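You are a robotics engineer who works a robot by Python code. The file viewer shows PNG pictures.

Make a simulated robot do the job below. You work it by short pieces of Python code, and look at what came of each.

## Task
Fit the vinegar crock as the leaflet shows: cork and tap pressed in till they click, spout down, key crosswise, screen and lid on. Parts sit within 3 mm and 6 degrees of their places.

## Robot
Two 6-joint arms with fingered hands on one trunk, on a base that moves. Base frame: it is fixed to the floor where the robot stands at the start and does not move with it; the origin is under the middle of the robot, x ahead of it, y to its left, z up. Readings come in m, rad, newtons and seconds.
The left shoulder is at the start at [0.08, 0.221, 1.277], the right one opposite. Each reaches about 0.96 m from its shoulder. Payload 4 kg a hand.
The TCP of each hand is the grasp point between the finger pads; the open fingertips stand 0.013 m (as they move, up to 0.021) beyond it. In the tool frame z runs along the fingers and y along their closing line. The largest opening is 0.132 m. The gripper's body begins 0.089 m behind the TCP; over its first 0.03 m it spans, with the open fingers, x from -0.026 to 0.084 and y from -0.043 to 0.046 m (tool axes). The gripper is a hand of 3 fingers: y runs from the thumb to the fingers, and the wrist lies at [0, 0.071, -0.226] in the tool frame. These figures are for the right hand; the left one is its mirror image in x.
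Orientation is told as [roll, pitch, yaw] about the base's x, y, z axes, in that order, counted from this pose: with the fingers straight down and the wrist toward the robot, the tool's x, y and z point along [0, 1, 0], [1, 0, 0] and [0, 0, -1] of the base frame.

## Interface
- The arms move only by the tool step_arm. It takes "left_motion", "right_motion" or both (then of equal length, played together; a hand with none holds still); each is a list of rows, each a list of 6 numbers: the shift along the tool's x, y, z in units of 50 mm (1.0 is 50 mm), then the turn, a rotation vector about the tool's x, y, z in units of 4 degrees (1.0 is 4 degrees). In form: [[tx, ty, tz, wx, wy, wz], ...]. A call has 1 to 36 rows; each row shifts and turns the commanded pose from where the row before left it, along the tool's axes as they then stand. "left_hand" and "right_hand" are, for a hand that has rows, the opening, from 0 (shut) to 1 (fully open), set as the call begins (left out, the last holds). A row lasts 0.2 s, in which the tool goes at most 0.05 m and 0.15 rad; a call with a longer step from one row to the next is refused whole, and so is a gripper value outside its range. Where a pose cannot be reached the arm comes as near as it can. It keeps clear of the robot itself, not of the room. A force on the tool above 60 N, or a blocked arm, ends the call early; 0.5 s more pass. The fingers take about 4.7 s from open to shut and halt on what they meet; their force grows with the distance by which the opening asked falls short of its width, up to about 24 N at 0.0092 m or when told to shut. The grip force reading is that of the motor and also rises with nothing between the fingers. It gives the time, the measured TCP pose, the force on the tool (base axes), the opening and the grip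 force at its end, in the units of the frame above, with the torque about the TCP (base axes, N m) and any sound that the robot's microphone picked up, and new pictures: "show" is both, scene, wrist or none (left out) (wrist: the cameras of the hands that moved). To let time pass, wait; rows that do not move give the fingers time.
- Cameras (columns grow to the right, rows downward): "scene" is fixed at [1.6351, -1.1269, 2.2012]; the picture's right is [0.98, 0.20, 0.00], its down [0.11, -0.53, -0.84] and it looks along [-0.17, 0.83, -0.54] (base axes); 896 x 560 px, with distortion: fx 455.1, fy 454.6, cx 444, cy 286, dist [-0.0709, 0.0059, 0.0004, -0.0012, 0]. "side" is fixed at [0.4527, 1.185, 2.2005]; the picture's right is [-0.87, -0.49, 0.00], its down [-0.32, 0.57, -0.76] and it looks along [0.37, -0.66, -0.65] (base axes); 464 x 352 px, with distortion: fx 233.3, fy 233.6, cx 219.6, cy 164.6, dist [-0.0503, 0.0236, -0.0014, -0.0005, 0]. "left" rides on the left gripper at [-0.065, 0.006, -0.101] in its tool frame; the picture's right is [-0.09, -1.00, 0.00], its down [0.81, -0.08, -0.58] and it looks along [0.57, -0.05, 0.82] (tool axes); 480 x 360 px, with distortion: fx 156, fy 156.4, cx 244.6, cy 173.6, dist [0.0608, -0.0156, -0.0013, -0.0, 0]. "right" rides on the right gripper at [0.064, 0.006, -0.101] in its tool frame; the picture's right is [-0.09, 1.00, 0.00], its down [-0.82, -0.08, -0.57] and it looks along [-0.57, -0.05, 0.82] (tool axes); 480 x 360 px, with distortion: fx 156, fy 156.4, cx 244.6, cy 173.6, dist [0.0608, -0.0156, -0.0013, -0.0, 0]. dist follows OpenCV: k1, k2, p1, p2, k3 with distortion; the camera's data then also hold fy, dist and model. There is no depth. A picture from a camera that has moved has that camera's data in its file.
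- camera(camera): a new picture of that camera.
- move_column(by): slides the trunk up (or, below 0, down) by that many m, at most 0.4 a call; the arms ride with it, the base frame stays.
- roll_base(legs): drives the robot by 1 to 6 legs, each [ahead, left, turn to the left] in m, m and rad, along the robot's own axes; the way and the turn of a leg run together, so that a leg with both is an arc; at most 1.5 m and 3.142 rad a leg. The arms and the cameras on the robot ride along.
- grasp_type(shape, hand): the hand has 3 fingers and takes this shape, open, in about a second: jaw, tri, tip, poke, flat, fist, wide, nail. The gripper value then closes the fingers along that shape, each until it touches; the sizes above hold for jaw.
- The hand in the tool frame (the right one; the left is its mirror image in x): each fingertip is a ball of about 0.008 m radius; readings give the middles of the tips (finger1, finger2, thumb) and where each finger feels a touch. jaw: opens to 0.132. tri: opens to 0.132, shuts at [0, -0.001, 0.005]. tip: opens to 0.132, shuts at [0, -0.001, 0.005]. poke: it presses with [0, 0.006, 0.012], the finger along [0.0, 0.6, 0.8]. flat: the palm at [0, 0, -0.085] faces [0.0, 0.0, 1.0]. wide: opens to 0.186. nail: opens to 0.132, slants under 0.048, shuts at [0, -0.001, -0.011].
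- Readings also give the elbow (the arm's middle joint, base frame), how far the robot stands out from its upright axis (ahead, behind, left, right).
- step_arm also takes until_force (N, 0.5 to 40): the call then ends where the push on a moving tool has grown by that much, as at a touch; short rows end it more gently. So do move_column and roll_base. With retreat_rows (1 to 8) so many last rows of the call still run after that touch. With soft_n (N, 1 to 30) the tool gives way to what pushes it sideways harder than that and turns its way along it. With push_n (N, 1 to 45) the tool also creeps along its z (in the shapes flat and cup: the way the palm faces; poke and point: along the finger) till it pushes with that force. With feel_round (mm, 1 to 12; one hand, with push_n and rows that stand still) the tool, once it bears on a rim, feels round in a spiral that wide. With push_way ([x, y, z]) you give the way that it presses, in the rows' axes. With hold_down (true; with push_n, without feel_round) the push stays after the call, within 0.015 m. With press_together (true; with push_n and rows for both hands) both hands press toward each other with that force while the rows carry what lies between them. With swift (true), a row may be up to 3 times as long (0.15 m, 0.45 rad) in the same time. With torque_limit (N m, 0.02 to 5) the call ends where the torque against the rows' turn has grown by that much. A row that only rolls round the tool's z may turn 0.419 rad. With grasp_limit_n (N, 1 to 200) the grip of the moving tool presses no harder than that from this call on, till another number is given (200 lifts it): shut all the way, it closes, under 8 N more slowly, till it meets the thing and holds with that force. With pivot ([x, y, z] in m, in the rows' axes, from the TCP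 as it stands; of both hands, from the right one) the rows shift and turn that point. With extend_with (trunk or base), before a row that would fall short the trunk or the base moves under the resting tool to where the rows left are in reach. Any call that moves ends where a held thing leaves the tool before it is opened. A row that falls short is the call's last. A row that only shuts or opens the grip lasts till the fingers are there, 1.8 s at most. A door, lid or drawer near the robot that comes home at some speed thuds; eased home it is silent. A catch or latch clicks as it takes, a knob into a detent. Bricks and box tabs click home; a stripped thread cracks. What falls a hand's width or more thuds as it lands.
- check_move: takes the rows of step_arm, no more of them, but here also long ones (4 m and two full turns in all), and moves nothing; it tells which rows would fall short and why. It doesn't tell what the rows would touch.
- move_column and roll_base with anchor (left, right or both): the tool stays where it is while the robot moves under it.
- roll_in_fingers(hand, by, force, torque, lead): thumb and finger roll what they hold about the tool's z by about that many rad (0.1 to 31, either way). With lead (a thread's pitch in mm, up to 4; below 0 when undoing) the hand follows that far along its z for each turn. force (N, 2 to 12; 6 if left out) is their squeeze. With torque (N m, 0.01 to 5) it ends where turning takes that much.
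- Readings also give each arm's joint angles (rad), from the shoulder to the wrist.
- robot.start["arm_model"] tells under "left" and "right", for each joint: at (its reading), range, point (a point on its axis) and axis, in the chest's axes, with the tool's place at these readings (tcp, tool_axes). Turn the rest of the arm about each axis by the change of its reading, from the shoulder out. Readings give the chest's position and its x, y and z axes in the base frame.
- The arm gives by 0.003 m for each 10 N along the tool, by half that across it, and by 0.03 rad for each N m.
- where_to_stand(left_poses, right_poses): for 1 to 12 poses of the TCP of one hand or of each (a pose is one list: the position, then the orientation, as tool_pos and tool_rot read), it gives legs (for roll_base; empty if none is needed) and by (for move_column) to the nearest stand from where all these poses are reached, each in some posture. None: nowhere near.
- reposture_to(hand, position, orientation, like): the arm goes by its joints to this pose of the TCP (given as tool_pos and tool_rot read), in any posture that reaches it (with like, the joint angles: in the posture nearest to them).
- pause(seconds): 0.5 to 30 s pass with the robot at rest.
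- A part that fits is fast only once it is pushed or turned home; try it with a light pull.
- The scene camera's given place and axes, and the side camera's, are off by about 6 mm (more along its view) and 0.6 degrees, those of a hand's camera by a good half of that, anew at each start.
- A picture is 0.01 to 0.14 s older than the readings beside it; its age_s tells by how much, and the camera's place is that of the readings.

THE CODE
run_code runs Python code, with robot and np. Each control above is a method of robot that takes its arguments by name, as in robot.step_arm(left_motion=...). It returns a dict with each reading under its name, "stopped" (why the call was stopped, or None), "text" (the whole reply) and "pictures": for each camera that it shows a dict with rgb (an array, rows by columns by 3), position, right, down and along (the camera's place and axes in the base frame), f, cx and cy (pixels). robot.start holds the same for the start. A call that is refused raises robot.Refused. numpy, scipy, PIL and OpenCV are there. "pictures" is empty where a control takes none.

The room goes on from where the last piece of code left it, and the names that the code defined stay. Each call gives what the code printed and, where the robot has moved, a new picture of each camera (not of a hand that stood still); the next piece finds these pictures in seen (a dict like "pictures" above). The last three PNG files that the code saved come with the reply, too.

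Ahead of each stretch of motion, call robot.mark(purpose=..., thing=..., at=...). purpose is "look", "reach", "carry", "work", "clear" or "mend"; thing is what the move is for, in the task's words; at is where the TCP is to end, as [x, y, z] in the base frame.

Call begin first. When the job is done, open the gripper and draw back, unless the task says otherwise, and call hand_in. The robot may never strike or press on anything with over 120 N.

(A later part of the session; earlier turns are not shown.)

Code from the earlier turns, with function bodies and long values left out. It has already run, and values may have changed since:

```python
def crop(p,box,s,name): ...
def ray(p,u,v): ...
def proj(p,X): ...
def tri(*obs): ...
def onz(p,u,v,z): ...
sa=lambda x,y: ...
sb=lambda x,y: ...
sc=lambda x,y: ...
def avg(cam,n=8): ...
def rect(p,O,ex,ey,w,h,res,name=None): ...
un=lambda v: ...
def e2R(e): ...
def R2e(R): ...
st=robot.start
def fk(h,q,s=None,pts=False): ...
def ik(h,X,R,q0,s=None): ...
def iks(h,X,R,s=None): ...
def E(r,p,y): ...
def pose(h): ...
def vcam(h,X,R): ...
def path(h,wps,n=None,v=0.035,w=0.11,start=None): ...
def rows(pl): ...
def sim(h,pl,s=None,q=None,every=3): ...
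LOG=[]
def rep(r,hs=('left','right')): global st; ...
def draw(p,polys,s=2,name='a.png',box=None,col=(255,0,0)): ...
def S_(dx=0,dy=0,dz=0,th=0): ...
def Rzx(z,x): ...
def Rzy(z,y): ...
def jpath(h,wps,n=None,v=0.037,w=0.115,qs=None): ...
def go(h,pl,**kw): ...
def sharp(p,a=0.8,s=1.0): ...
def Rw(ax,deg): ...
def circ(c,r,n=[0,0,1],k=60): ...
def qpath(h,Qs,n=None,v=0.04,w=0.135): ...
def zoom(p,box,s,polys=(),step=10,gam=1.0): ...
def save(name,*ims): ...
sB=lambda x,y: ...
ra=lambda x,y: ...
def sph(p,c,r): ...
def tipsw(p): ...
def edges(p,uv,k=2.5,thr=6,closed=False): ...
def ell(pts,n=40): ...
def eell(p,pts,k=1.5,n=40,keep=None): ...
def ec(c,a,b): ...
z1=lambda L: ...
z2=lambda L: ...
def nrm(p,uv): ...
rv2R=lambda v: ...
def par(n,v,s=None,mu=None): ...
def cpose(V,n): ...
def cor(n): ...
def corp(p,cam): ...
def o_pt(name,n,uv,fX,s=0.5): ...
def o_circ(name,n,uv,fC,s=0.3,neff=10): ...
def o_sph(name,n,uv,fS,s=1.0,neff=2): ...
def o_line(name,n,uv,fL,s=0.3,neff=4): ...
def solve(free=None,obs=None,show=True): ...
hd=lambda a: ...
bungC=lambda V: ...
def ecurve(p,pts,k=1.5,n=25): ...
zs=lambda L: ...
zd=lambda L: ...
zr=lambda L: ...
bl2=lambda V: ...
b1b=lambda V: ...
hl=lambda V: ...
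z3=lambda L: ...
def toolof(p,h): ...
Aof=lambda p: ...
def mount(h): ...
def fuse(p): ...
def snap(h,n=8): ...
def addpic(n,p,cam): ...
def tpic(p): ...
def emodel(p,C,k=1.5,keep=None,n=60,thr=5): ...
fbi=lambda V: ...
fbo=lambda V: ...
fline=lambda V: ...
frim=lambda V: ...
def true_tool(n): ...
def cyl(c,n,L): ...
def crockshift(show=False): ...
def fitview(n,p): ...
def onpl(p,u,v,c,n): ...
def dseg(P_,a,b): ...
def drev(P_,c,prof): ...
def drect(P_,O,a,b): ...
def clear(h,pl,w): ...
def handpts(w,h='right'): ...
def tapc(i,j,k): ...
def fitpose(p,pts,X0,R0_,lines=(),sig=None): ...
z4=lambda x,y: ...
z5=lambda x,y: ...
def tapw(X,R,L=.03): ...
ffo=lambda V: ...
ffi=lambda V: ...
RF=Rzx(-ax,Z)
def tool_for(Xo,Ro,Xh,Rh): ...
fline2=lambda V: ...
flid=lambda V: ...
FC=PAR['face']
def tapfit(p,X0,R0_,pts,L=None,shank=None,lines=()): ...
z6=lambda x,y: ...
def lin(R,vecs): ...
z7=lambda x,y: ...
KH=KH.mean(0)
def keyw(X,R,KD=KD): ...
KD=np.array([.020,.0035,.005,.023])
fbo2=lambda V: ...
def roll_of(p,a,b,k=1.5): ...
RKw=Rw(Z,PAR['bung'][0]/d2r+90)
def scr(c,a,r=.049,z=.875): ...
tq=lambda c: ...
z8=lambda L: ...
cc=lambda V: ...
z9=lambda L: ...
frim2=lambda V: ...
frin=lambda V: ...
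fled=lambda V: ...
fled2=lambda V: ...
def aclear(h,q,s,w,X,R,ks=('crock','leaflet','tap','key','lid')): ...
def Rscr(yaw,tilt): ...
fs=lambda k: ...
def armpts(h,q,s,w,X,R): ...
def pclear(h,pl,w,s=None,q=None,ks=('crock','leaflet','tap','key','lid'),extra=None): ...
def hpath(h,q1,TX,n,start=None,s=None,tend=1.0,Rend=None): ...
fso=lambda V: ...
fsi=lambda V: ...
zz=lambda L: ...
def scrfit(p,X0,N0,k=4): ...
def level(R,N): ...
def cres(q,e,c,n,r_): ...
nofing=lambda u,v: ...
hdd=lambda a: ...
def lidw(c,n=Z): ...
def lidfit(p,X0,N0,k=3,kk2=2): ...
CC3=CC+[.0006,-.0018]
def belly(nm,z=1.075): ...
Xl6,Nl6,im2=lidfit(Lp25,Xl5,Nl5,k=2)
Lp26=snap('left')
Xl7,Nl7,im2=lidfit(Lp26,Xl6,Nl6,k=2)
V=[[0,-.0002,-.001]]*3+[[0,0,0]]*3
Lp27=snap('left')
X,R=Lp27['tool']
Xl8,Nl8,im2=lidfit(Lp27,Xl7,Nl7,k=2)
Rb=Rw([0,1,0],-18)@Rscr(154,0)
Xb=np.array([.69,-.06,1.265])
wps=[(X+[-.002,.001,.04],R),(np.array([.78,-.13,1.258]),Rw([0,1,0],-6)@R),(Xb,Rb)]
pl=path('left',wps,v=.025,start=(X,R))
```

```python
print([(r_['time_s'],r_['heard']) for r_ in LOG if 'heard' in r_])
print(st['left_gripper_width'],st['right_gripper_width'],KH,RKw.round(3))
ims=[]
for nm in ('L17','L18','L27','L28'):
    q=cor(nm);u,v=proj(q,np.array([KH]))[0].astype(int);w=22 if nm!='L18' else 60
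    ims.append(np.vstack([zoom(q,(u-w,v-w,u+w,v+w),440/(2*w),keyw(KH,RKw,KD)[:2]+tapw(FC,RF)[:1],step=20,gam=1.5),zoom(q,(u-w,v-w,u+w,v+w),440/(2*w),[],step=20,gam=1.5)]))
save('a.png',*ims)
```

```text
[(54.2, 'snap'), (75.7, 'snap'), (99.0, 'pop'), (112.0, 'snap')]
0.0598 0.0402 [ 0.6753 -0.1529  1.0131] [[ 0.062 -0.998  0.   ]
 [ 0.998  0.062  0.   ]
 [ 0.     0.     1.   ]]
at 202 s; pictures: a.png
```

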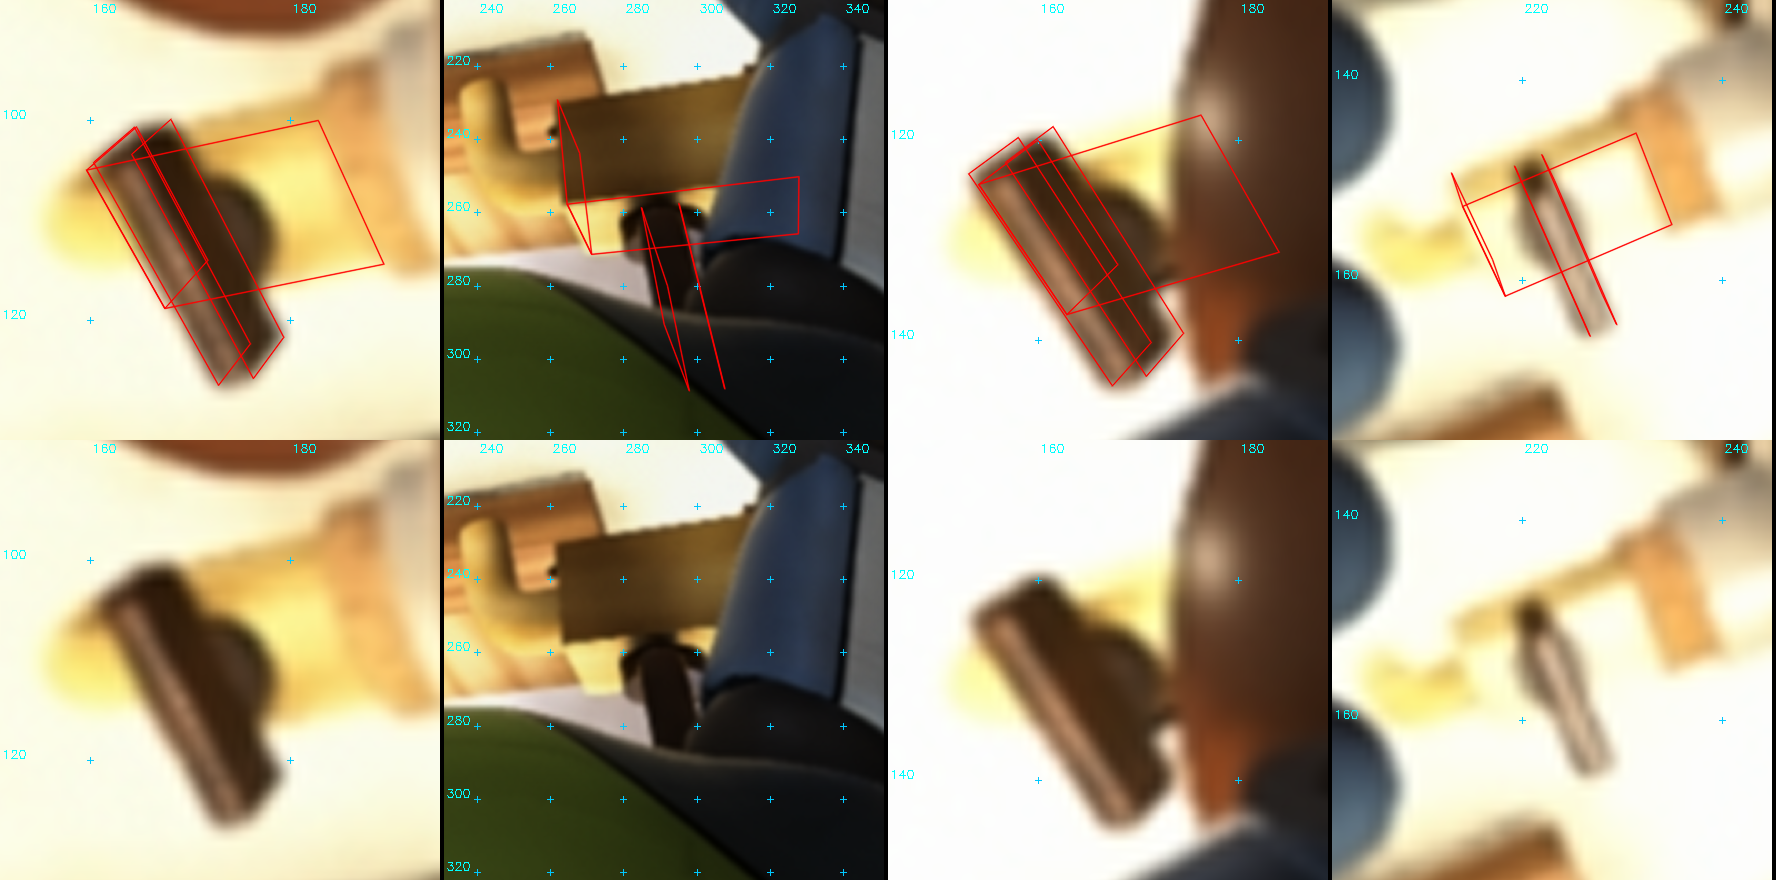

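Request:
hand_in()

```text
Handed in.
```

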